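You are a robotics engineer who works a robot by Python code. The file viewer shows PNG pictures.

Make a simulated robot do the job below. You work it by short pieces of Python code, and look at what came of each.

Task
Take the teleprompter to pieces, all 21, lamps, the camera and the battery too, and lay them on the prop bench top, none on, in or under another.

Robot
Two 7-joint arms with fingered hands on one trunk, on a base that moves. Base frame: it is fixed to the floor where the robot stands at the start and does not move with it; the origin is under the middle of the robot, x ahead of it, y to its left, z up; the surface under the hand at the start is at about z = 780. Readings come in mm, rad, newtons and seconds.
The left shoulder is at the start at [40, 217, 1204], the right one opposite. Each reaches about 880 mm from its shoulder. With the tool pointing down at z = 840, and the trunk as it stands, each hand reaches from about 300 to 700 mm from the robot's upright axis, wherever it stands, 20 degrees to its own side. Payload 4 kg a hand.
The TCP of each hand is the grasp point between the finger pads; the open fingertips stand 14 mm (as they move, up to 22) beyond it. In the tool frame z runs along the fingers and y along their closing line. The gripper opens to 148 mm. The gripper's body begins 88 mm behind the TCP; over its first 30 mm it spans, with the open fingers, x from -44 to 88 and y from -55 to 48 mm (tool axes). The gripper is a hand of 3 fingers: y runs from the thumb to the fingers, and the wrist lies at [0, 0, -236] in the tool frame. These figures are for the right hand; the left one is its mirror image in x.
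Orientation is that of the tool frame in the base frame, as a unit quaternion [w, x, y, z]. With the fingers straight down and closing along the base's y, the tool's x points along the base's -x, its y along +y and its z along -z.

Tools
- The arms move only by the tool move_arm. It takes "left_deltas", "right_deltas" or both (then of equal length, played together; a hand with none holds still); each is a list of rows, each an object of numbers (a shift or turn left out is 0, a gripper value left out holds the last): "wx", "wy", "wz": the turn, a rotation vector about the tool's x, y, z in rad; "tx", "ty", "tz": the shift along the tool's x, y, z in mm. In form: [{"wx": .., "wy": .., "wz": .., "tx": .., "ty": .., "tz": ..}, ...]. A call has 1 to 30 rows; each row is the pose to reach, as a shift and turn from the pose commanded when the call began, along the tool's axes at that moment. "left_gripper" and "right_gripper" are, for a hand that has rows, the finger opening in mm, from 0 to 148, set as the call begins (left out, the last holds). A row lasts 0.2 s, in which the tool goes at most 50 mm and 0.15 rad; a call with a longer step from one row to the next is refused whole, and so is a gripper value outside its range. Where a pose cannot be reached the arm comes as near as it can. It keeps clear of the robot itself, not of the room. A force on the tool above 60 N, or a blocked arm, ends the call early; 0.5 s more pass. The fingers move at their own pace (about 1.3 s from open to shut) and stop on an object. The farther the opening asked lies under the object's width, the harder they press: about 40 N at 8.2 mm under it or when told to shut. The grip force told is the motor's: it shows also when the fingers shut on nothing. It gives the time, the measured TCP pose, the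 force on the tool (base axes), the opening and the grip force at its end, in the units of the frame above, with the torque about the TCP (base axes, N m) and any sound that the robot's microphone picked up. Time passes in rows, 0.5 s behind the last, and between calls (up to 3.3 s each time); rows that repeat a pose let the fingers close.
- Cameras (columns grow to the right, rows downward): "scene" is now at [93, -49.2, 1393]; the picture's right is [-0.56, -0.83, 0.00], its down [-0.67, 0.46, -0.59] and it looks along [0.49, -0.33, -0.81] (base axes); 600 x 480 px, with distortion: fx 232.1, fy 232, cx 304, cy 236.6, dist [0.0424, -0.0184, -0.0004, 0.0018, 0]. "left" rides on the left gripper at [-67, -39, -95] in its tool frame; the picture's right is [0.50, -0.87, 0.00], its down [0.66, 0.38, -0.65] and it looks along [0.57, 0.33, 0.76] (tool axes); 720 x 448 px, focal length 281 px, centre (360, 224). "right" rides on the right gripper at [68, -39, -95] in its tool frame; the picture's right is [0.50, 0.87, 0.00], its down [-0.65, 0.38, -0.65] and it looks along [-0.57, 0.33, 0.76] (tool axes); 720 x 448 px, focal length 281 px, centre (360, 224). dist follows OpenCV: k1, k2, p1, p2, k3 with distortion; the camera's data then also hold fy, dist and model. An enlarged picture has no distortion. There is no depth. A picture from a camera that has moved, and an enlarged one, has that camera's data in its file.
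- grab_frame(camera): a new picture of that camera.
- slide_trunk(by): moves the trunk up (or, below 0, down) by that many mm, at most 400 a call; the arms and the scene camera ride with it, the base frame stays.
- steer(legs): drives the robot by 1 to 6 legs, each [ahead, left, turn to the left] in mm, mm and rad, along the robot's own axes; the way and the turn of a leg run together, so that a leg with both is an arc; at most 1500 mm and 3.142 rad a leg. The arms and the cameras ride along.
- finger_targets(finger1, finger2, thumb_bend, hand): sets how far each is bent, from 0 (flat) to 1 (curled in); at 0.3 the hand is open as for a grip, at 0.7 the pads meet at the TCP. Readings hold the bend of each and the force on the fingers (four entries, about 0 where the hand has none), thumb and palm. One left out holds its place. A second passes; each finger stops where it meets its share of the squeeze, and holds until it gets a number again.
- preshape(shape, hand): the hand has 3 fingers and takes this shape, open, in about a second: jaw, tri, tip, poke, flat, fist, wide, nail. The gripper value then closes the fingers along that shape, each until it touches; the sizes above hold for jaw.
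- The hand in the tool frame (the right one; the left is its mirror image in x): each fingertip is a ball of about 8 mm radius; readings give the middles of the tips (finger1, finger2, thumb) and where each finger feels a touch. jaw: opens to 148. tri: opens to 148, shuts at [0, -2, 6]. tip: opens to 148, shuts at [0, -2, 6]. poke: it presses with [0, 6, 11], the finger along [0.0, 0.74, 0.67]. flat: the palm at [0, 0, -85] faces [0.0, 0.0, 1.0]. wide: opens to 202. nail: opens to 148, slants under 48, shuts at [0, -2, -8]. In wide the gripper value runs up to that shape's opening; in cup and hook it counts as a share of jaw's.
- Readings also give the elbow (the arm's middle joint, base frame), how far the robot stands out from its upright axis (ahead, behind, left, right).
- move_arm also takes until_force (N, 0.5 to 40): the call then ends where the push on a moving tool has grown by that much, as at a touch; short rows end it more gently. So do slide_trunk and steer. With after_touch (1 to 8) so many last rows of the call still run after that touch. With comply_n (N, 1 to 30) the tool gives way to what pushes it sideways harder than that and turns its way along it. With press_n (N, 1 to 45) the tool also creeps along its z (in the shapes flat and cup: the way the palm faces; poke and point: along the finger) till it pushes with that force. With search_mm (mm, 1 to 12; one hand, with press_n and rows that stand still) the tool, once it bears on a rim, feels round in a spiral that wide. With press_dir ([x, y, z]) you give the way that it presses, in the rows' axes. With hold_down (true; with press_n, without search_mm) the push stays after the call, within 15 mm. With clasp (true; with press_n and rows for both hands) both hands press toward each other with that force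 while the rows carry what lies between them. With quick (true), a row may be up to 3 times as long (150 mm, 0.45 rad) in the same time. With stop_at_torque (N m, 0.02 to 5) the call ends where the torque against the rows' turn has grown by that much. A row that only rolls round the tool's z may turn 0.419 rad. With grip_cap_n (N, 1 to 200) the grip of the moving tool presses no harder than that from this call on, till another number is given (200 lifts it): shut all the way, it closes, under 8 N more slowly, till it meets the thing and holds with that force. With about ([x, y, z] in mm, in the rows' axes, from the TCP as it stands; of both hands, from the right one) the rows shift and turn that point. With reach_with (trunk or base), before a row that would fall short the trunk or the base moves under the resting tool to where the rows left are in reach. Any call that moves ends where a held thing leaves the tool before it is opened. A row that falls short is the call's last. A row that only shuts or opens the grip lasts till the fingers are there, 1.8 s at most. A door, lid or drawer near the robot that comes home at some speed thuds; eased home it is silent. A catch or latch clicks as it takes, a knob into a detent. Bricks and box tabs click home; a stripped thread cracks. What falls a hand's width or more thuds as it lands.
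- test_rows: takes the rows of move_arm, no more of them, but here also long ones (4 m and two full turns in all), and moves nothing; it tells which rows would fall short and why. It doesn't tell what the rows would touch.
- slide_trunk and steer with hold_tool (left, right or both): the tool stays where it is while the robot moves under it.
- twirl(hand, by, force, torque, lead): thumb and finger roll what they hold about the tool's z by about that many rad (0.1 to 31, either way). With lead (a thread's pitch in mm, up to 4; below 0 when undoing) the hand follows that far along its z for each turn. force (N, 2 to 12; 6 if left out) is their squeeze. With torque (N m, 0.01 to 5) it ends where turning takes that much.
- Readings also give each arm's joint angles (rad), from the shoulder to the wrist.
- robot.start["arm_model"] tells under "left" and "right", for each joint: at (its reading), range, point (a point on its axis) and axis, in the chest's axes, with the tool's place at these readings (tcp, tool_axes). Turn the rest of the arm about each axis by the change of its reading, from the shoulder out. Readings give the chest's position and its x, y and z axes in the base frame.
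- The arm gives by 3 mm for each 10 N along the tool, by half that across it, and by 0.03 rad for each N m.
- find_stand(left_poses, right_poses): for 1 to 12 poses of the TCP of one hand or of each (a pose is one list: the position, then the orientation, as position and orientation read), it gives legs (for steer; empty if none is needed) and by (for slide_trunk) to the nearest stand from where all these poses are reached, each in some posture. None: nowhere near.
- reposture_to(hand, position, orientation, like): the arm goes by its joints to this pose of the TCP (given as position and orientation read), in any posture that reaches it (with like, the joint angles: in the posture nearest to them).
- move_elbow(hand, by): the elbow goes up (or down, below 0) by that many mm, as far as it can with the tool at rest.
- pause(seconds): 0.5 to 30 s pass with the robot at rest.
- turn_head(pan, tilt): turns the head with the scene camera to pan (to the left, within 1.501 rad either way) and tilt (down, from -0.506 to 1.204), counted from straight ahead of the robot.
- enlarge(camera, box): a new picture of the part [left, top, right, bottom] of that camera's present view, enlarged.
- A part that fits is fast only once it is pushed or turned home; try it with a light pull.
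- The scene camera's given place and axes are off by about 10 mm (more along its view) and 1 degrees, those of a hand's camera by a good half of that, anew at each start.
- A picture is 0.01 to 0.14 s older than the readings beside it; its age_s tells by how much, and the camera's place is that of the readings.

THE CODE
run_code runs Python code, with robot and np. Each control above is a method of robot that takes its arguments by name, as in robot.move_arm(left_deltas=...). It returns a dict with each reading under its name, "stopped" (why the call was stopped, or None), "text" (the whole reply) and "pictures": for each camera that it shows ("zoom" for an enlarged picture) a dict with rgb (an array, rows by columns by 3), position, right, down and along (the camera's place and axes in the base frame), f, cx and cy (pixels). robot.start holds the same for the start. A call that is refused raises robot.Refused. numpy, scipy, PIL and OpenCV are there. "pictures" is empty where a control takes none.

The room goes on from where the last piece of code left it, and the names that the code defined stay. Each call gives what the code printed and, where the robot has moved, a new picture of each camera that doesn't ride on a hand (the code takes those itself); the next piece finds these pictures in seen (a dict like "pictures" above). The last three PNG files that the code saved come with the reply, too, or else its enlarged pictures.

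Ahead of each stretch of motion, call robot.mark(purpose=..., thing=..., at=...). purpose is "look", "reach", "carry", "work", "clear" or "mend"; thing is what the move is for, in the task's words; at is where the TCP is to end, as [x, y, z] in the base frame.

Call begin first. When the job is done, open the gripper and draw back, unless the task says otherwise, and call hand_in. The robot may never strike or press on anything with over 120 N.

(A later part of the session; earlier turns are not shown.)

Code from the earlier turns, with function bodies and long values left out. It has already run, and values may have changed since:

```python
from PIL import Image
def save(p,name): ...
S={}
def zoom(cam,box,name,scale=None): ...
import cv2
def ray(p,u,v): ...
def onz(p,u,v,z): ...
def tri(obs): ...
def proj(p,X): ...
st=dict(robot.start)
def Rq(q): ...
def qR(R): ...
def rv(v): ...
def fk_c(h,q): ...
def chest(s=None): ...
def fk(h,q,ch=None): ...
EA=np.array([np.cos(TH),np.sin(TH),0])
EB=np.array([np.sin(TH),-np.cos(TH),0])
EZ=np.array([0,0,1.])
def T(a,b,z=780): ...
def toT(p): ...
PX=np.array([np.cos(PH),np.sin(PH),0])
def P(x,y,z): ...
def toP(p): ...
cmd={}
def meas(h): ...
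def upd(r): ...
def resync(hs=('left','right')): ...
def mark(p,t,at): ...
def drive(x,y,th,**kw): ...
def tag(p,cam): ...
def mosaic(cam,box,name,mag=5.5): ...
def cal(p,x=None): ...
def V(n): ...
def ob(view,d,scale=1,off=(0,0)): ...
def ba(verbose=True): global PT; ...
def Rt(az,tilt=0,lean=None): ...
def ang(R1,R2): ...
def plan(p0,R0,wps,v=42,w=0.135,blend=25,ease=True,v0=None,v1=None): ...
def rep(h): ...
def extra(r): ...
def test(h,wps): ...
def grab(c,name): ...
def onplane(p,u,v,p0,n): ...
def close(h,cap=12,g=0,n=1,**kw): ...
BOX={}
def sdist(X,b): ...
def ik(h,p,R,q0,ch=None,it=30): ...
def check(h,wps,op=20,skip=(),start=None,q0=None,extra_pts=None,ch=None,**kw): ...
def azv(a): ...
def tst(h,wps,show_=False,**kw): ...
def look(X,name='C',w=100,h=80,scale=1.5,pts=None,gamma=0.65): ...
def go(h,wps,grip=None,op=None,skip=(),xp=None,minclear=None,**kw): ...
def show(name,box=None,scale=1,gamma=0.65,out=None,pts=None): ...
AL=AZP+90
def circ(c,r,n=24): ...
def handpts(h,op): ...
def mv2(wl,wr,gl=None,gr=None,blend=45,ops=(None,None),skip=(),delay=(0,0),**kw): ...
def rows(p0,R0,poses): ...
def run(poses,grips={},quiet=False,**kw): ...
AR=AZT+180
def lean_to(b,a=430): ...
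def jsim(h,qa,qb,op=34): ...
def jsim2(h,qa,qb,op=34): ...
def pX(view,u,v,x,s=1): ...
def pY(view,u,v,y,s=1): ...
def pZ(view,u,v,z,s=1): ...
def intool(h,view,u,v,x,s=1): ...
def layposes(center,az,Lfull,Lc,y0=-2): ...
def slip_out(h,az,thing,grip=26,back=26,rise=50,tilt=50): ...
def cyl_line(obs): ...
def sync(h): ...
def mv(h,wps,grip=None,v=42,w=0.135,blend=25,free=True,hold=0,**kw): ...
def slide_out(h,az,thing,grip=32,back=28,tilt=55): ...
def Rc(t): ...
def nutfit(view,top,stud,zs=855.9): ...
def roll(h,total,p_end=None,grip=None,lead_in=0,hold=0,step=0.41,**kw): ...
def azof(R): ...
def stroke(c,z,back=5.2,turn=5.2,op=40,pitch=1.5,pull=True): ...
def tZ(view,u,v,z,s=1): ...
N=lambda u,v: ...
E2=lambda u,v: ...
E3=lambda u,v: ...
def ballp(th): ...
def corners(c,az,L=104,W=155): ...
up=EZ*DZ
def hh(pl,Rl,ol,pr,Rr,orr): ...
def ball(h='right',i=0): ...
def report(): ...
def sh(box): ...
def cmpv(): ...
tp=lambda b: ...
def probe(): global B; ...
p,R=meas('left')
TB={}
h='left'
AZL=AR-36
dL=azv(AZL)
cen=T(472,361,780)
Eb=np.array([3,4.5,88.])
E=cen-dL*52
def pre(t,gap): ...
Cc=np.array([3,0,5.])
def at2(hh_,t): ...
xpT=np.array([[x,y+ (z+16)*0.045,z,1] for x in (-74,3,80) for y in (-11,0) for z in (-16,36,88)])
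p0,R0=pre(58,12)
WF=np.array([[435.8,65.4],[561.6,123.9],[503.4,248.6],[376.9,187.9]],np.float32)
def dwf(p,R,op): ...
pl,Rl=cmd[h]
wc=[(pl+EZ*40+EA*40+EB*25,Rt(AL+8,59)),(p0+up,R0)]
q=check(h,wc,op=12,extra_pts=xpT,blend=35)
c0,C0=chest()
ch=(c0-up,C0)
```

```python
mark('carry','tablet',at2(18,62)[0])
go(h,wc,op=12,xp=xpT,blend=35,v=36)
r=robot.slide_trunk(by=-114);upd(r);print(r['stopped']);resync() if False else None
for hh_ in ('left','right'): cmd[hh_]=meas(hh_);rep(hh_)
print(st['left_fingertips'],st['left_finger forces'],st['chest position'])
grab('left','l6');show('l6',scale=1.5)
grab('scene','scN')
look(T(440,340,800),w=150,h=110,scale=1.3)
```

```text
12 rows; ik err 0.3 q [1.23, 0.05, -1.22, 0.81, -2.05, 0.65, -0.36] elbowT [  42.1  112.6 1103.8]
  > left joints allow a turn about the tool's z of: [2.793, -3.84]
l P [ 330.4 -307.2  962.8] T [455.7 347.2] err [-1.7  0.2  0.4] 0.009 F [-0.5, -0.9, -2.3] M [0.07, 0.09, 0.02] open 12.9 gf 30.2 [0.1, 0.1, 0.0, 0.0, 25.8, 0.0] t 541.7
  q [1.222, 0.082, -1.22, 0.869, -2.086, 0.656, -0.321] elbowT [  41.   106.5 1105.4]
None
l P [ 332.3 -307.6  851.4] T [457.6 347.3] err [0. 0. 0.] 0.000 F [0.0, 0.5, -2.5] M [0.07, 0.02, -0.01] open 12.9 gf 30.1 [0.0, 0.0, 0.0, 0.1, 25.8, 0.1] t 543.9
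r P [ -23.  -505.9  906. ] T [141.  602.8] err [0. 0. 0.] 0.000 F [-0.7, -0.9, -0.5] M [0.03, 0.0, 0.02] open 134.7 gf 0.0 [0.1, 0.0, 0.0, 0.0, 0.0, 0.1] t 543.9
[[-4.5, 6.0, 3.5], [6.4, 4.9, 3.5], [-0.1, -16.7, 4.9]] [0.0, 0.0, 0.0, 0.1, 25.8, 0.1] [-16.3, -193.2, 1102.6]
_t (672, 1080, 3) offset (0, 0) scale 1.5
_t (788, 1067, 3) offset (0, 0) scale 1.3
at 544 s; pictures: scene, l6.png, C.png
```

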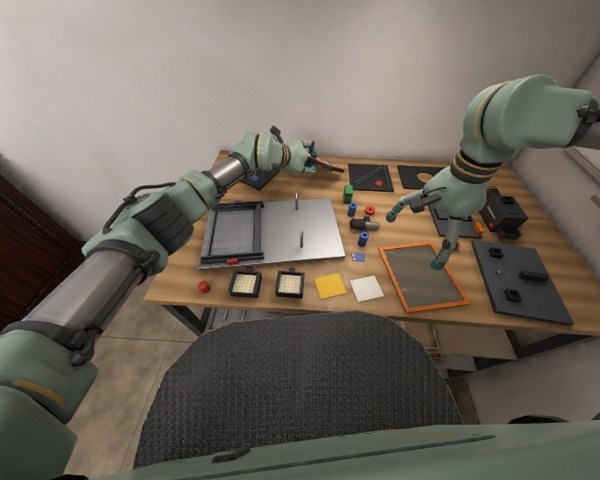

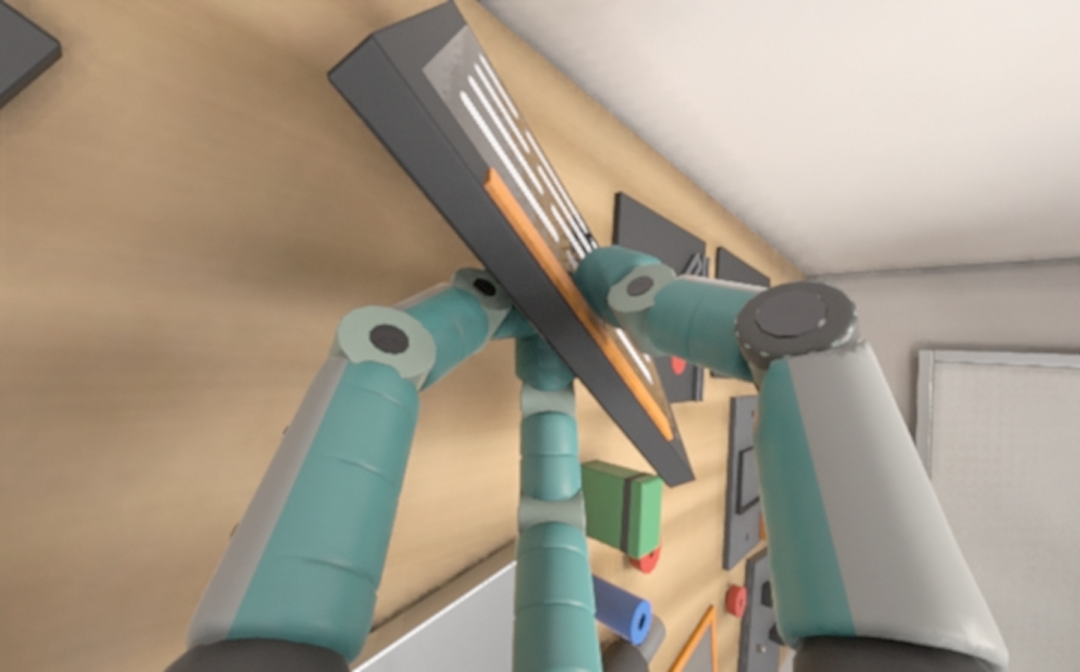

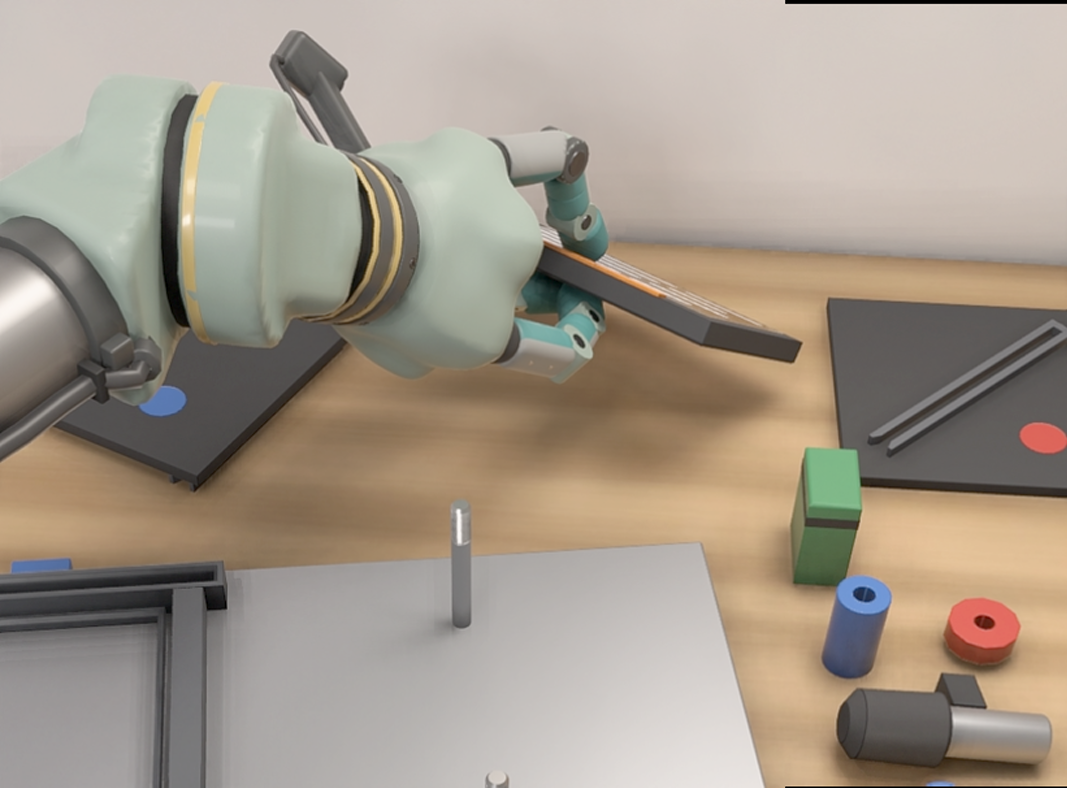

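```python
cmd[h]=(meas(h)[0],R0)
r=mv(h,[(pre(58,8)[0],R0,9),(pre(58,-2)[0],R0,4)],until_force=2.5,blend=3)
print(toT(meas(h)[0]),pre(58,0)[0][2])
r=mv(h,[at2(44,58.7)+(6,),at2(34,60.3)+(6,),at2(24,61.5)+(5,),at2(16,62)+(4,)],blend=3,until_force=7,grip_cap_n=9)
print(st['left_fingertips'],st['left_finger forces'],st.get('left_touch'))
grab('left','l6');show('l6',scale=1.5)
look(T(440,340,800),w=150,h=110,scale=1.3)
```

```text
> left joints allow a turn about the tool's z of: [2.618, -3.84]
l P [ 331.3 -306.1  828.3] T [456.4 346. ] err [-0.6  1.  -0.1] 0.008 F [-0.1, 0.5, -1.5] M [0.07, 0.03, 0.05] open 12.9 gf 30.1 [0.0, 0.0, 0.1, 0.0, 26.0, 0.0] t 545.7
[456.4 346.  828.3] 830.449111685226
  > left joints allow a turn about the tool's z of: [2.793, -4.014]
l P [ 321.6 -295.4  797.2] T [445.1 337.1] err [-0.4  1.9 -1.1] 0.010 F [-0.7, 0.6, 0.7] M [-0.19, -0.04, 0.0] open 11.9 gf 8.9 [11.8, 11.8, 0.0, 0.0, 14.1, 0.0] t 547.6
[[-4.8, 6.4, 5.7], [7.1, 7.1, 4.8], [0.5, -16.5, 4.4]] [11.8, 11.8, 0.0, 0.0, 14.1, 0.0] [[-4.2, 4.2, 4.7], [3.6, 3.1, 3.9], [-0.1, -10.8, 6.3]]
_t (672, 1080, 3) offset (0, 0) scale 1.5
_t (788, 1067, 3) offset (0, 0) scale 1.3
at 548 s; pictures: scene, l6.png, C.png
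```

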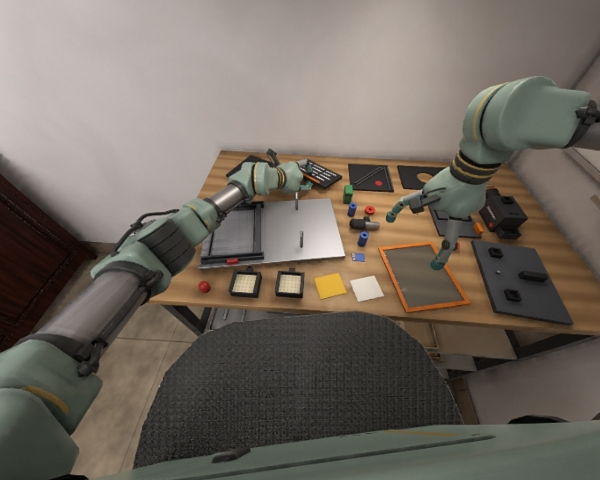

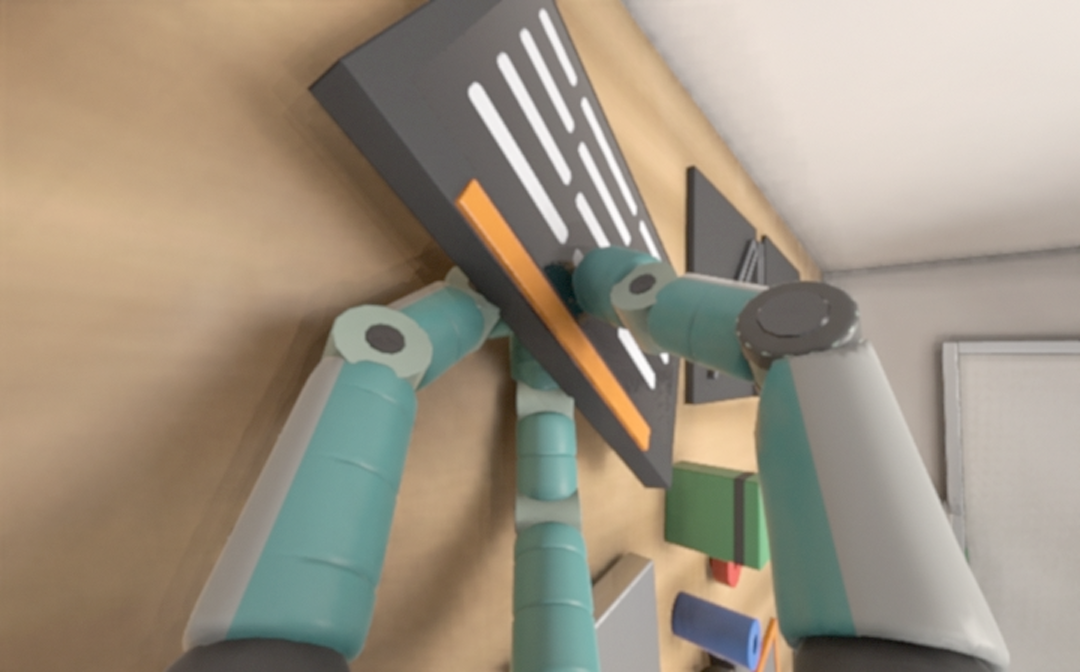

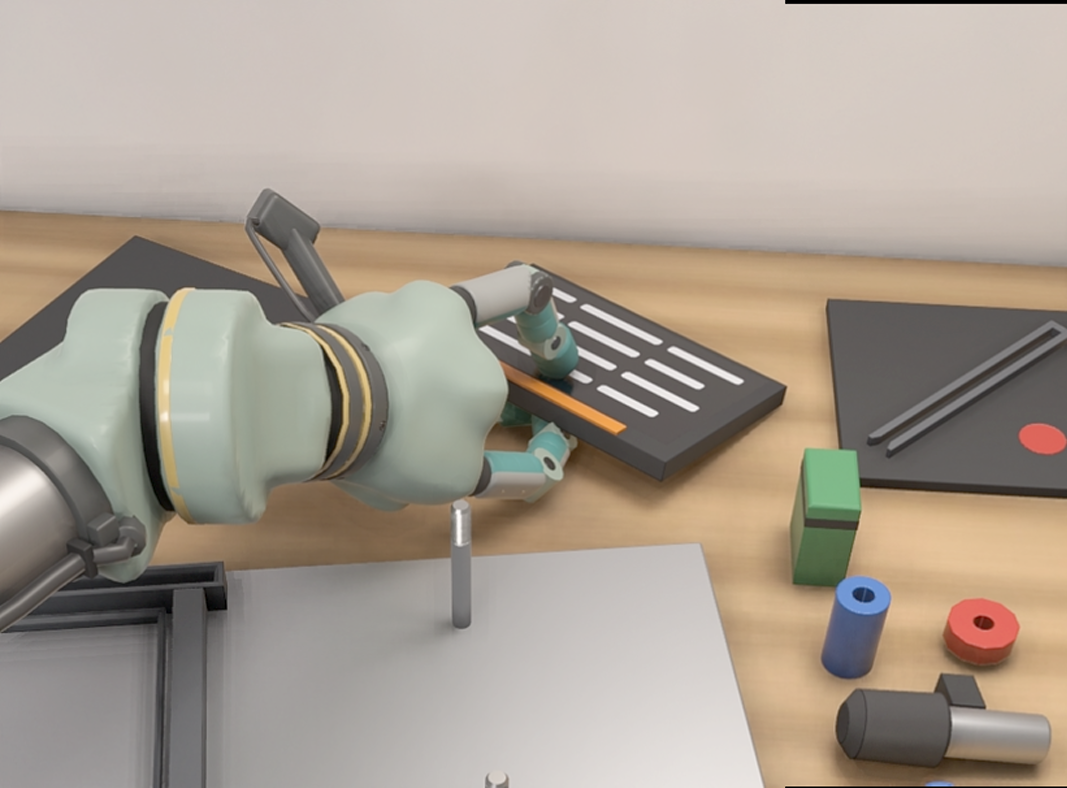

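```python
sync(h);p,R=meas(h)
w=[(p+dL*4+EZ*5,cmd[h][1],7),(p+dL*30+EZ*9,Rt(AZL,55),14)]
check(h,w,op=46,skip=('wf',),blend=10)
mark('clear','tablet',w[-1][0])
r=mv(h,w,grip=46,blend=10)
print(st['left_fingertips'],st['left_finger forces'])
grab('left','l6');show('l6',scale=1.5)
look(T(440,340,800),w=150,h=110,scale=1.3)
```

```text
4 rows; ik err 0.1 q [1.15, 0.18, -1.25, 1.02, -2.19, 0.68, -0.21] elbowT [ 21.7  69.6 962.8]
  table -5 row 0 [-27.0, 16.0, 6.0]
  plate 7 row 3 [51.0, 29.0, -45.0]
  sp2 22 row 0 [36.0, 0.0, -135.0]
  > left joints allow a turn about the tool's z of: [4.712, -3.84]
l P [ 300.6 -275.9  805.5] T [421.  321.4] err [-0.6 -1.9 -0.7] 0.005 F [0.5, -0.7, 1.5] M [0.0, -0.03, -0.01] open 49.3 gf 0.2 [1.0, 0.1, 0.0, 0.1, 0.0, 0.1] t 549.1
[[-33.5, 16.7, 6.0], [27.2, 15.3, 5.5], [0.0, -30.5, 5.8]] [1.0, 0.1, 0.0, 0.1, 0.0, 0.1]
_t (672, 1080, 3) offset (0, 0) scale 1.5
_t (788, 1067, 3) offset (0, 0) scale 1.3
at 549 s; pictures: scene, l6.png, C.png
```

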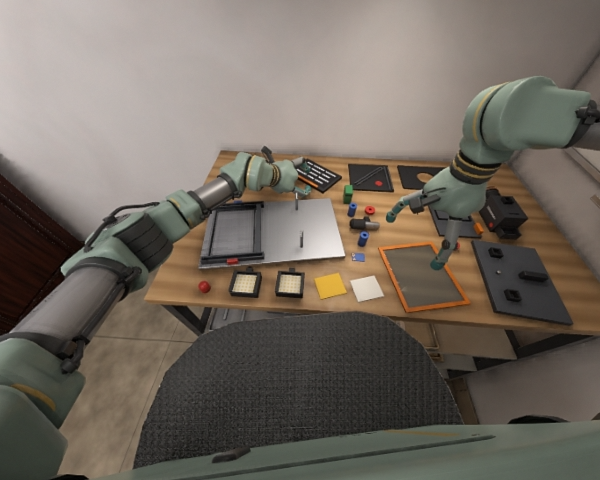

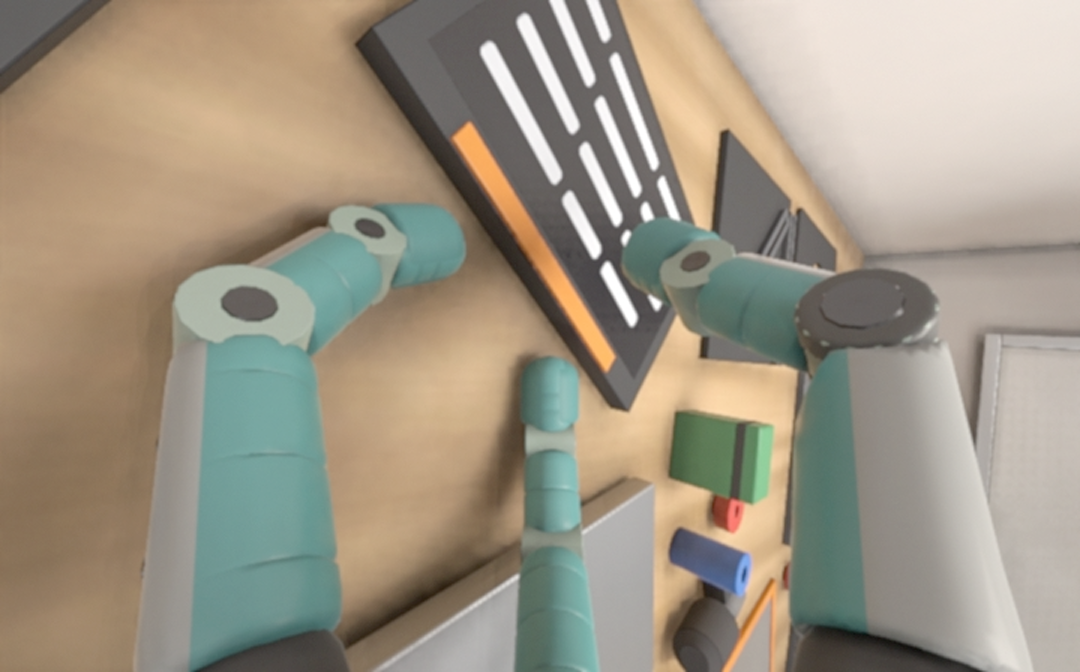

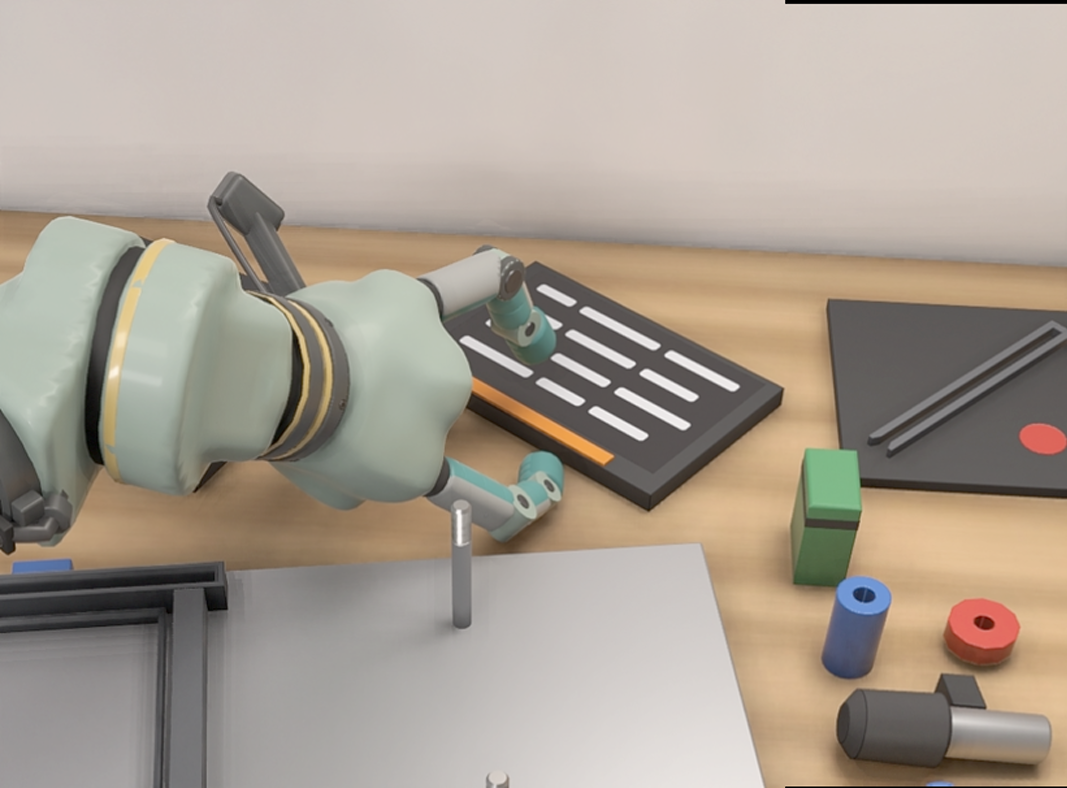

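```python
BOX['tablet']=('T',[380,265,780],[560,455,792])
p,R=meas(h);sync(h)
pk=T(200,40,930)
mark('clear','tablet',pk)
go(h,[(p+dL*6+EZ*30,Rt(AZL,53),20),(p+dL*60+EZ*100,Rt(AZL-3,45)),(pk,Rt(AZL-10,22))],skip=('tablet','table','wf'),blend=30)
grab('scene','scN')
mosaic('scene',[130,130,590,340],'C',mag=4);show('C',scale=0.95,gamma=0.6)
grab('right','r3');show('r3',scale=1.6)
```

```text
13 rows; ik err 0.2 q [1.61, 0.93, -1.48, 1.66, -1.91, 1.56, -0.7] elbowT [-109.7 -147.2 1115.3]
  plate 10 row 0 [51.0, 30.0, -45.0]
  sp2 18 row 2 [51.0, 30.0, -45.0]
  > left joints allow a turn about the tool's z of: [2.269, -4.189]
l P [130.4  38.1 927.7] T [200.2  40.7] err [-0.1 -0.8 -2.3] 0.004 F [-0.4, 0.5, 0.1] M [0.0, 0.01, 0.0] open 45.7 gf 0.0 [0.0, 0.1, 0.1, 0.0, 0.0, 0.0] t 553.3
  q [1.602, 0.941, -1.471, 1.681, -1.913, 1.564, -0.698] elbowT [-117.7 -146.6 1112.8]
_t (797, 1731, 3) offset (0, 0) scale 0.95
_t (717, 1152, 3) offset (0, 0) scale 1.6
at 553 s; pictures: scene, C.png, r3.png
```

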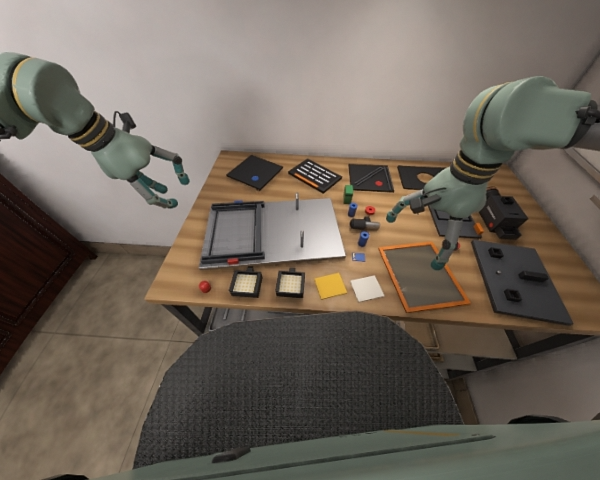

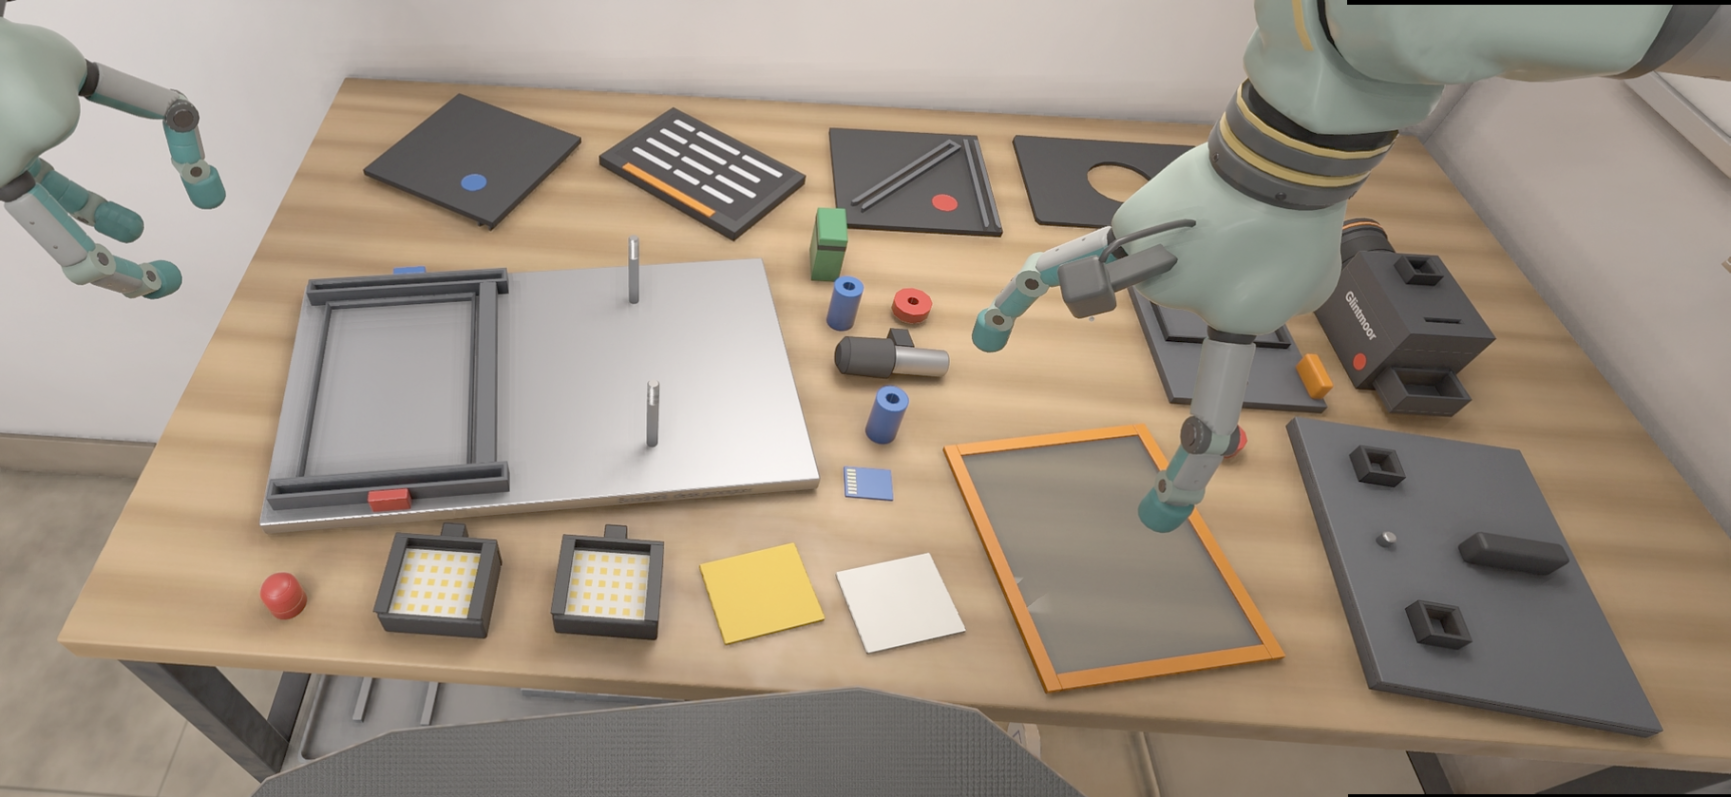

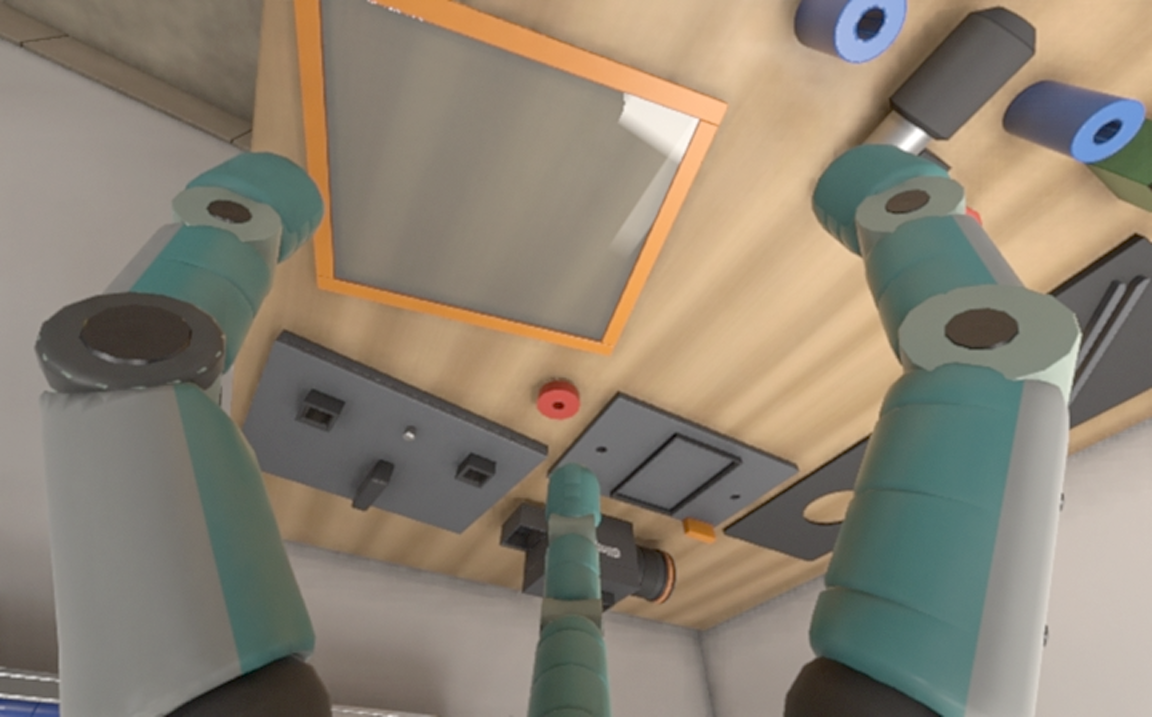

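```python
mosaic('right',[320,300,440,390],'n0',mag=6);show('n0',scale=1.4,gamma=0.5)
names=['r6','r7','l12','F','l13','r8','l14','r9','F1','r10','t1','t2']
ims=[]
for n in names:
    im=Image.fromarray(np.asarray(S[n]['rgb']).astype(np.uint8));im=im.resize((480,300));a=np.array(im);a=(255*(a/255.)**0.6).astype(np.uint8);cv2.putText(a,n,(5,25),0,0.9,(255,0,0),2);ims.append(a)
Image.fromarray(np.vstack([np.hstack(ims[i:i+3]) for i in range(0,12,3)])).save('sheet.png')
```

```text
_t (756, 1009, 3) offset (0, 0) scale 1.4
at 553 s; pictures: n0.png, sheet.png
```

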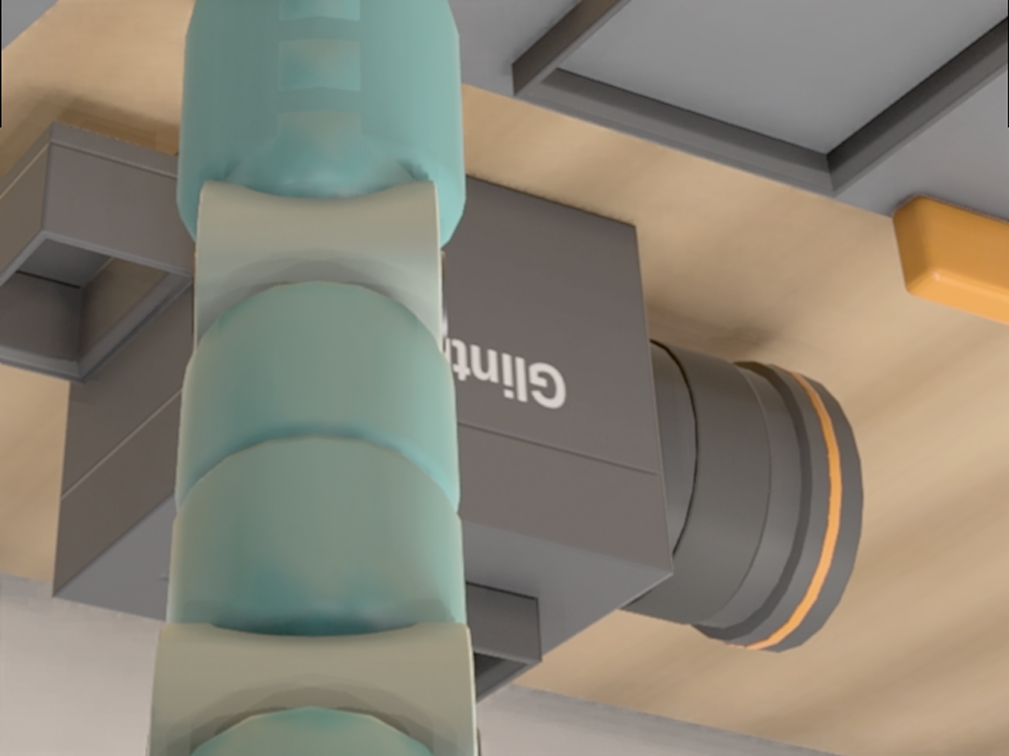

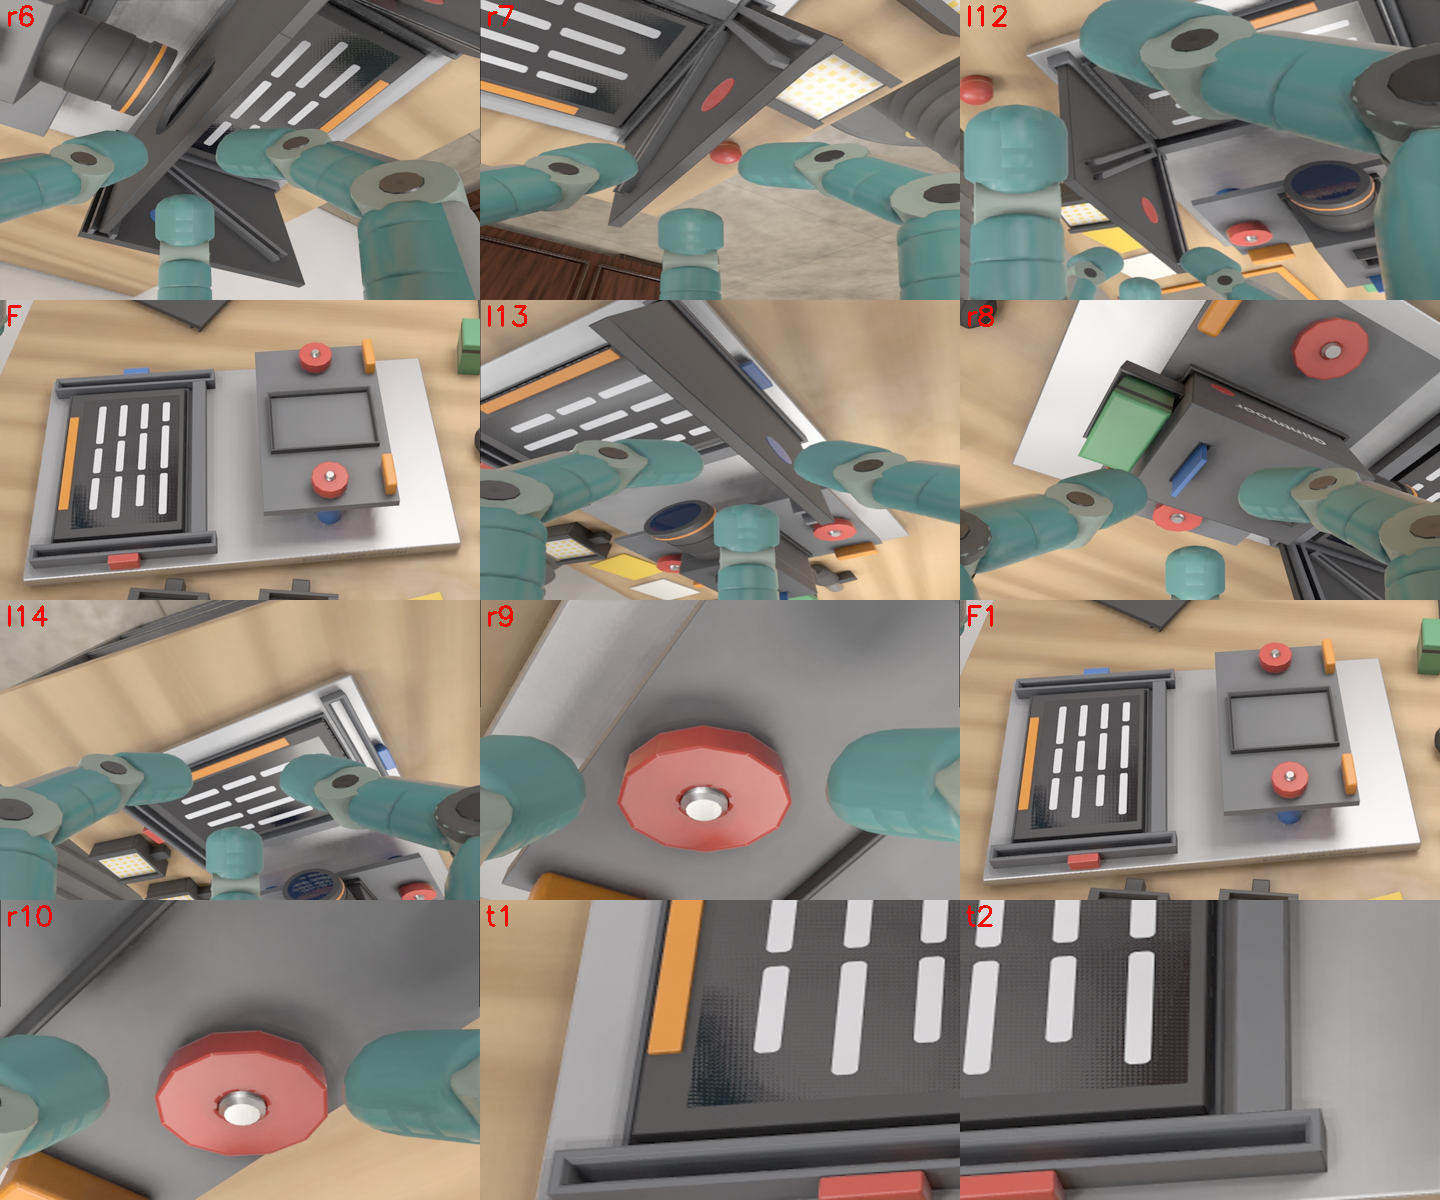

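```python
print(S['r6']['rgb'].shape)
show('r6',box=[0,0,300,220],scale=4,gamma=0.45,out='a1')
mosaic('left',[230,20,520,300],'n1',mag=4.5);show('n1',scale=0.95,gamma=0.5)
look(P(107,-130,800),name='E',w=150,h=90,scale=1.7,gamma=0.5)
```

```text
(960, 1056, 3)
_t (880, 1200, 3) offset (0, 0) scale 4
_t (1198, 1240, 3) offset (0, 0) scale 0.95
_t (836, 1404, 3) offset (0, 0) scale 1.7
at 553 s; pictures: a1.png, n1.png, E.png
```

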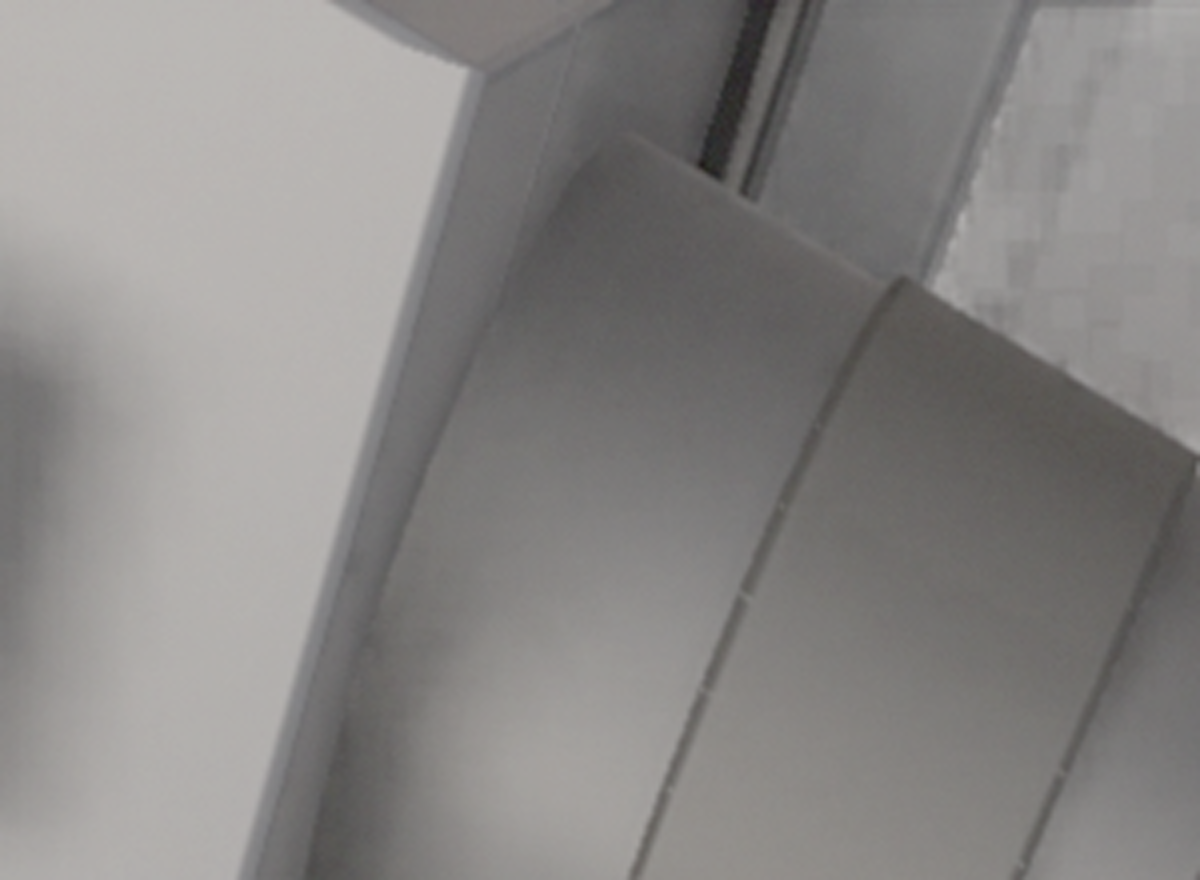

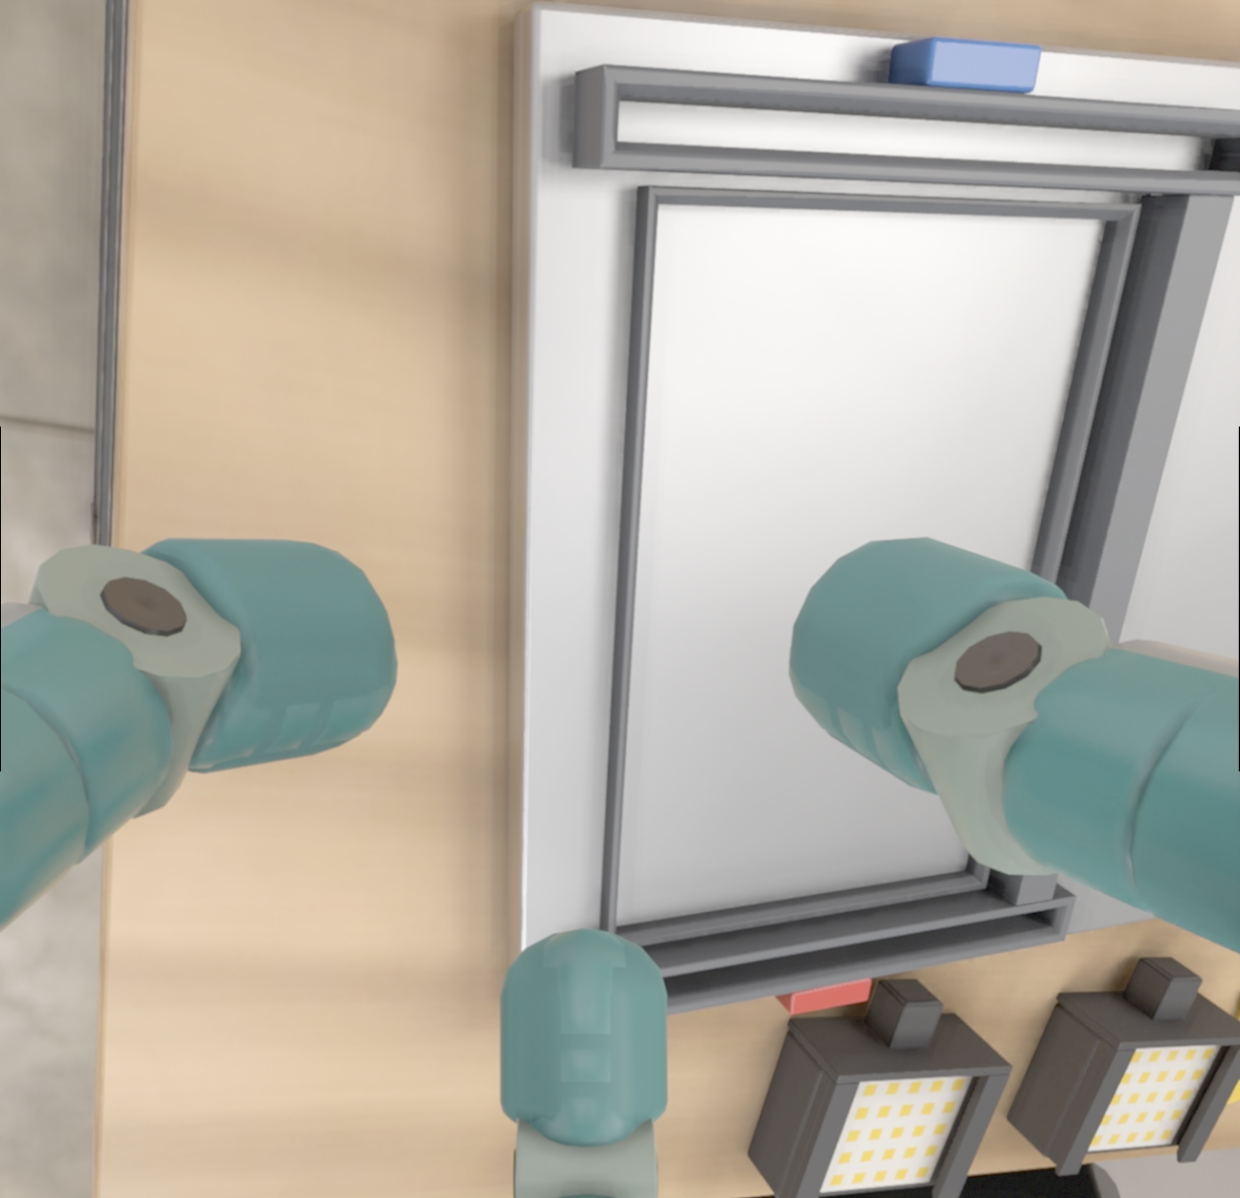

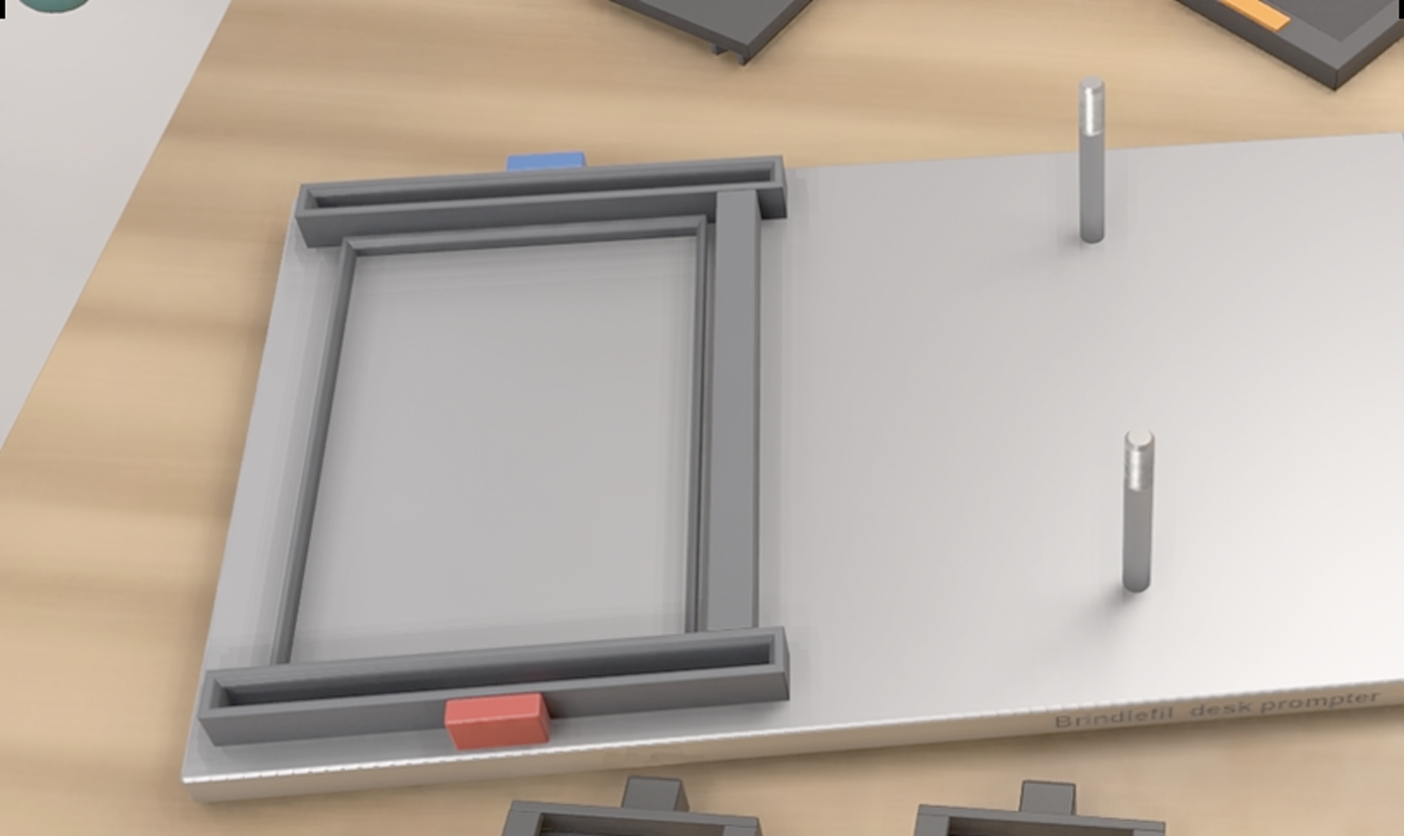

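```python
mosaic('right',[520,0,720,140],'n0',mag=5.5);show('n0',scale=1.1,gamma=0.5)
mosaic('right',[290,220,520,360],'n1',mag=5.5);show('n1',scale=1.0,gamma=0.5)
look(T(400,380,790),name='E',w=200,h=100,scale=1.3,gamma=0.55)
```

```text
_t (845, 1212, 3) offset (0, 0) scale 1.1
_t (769, 1269, 3) offset (0, 0) scale 1.0
_t (715, 1427, 3) offset (0, 0) scale 1.3
at 553 s; pictures: n0.png, n1.png, E.png
```

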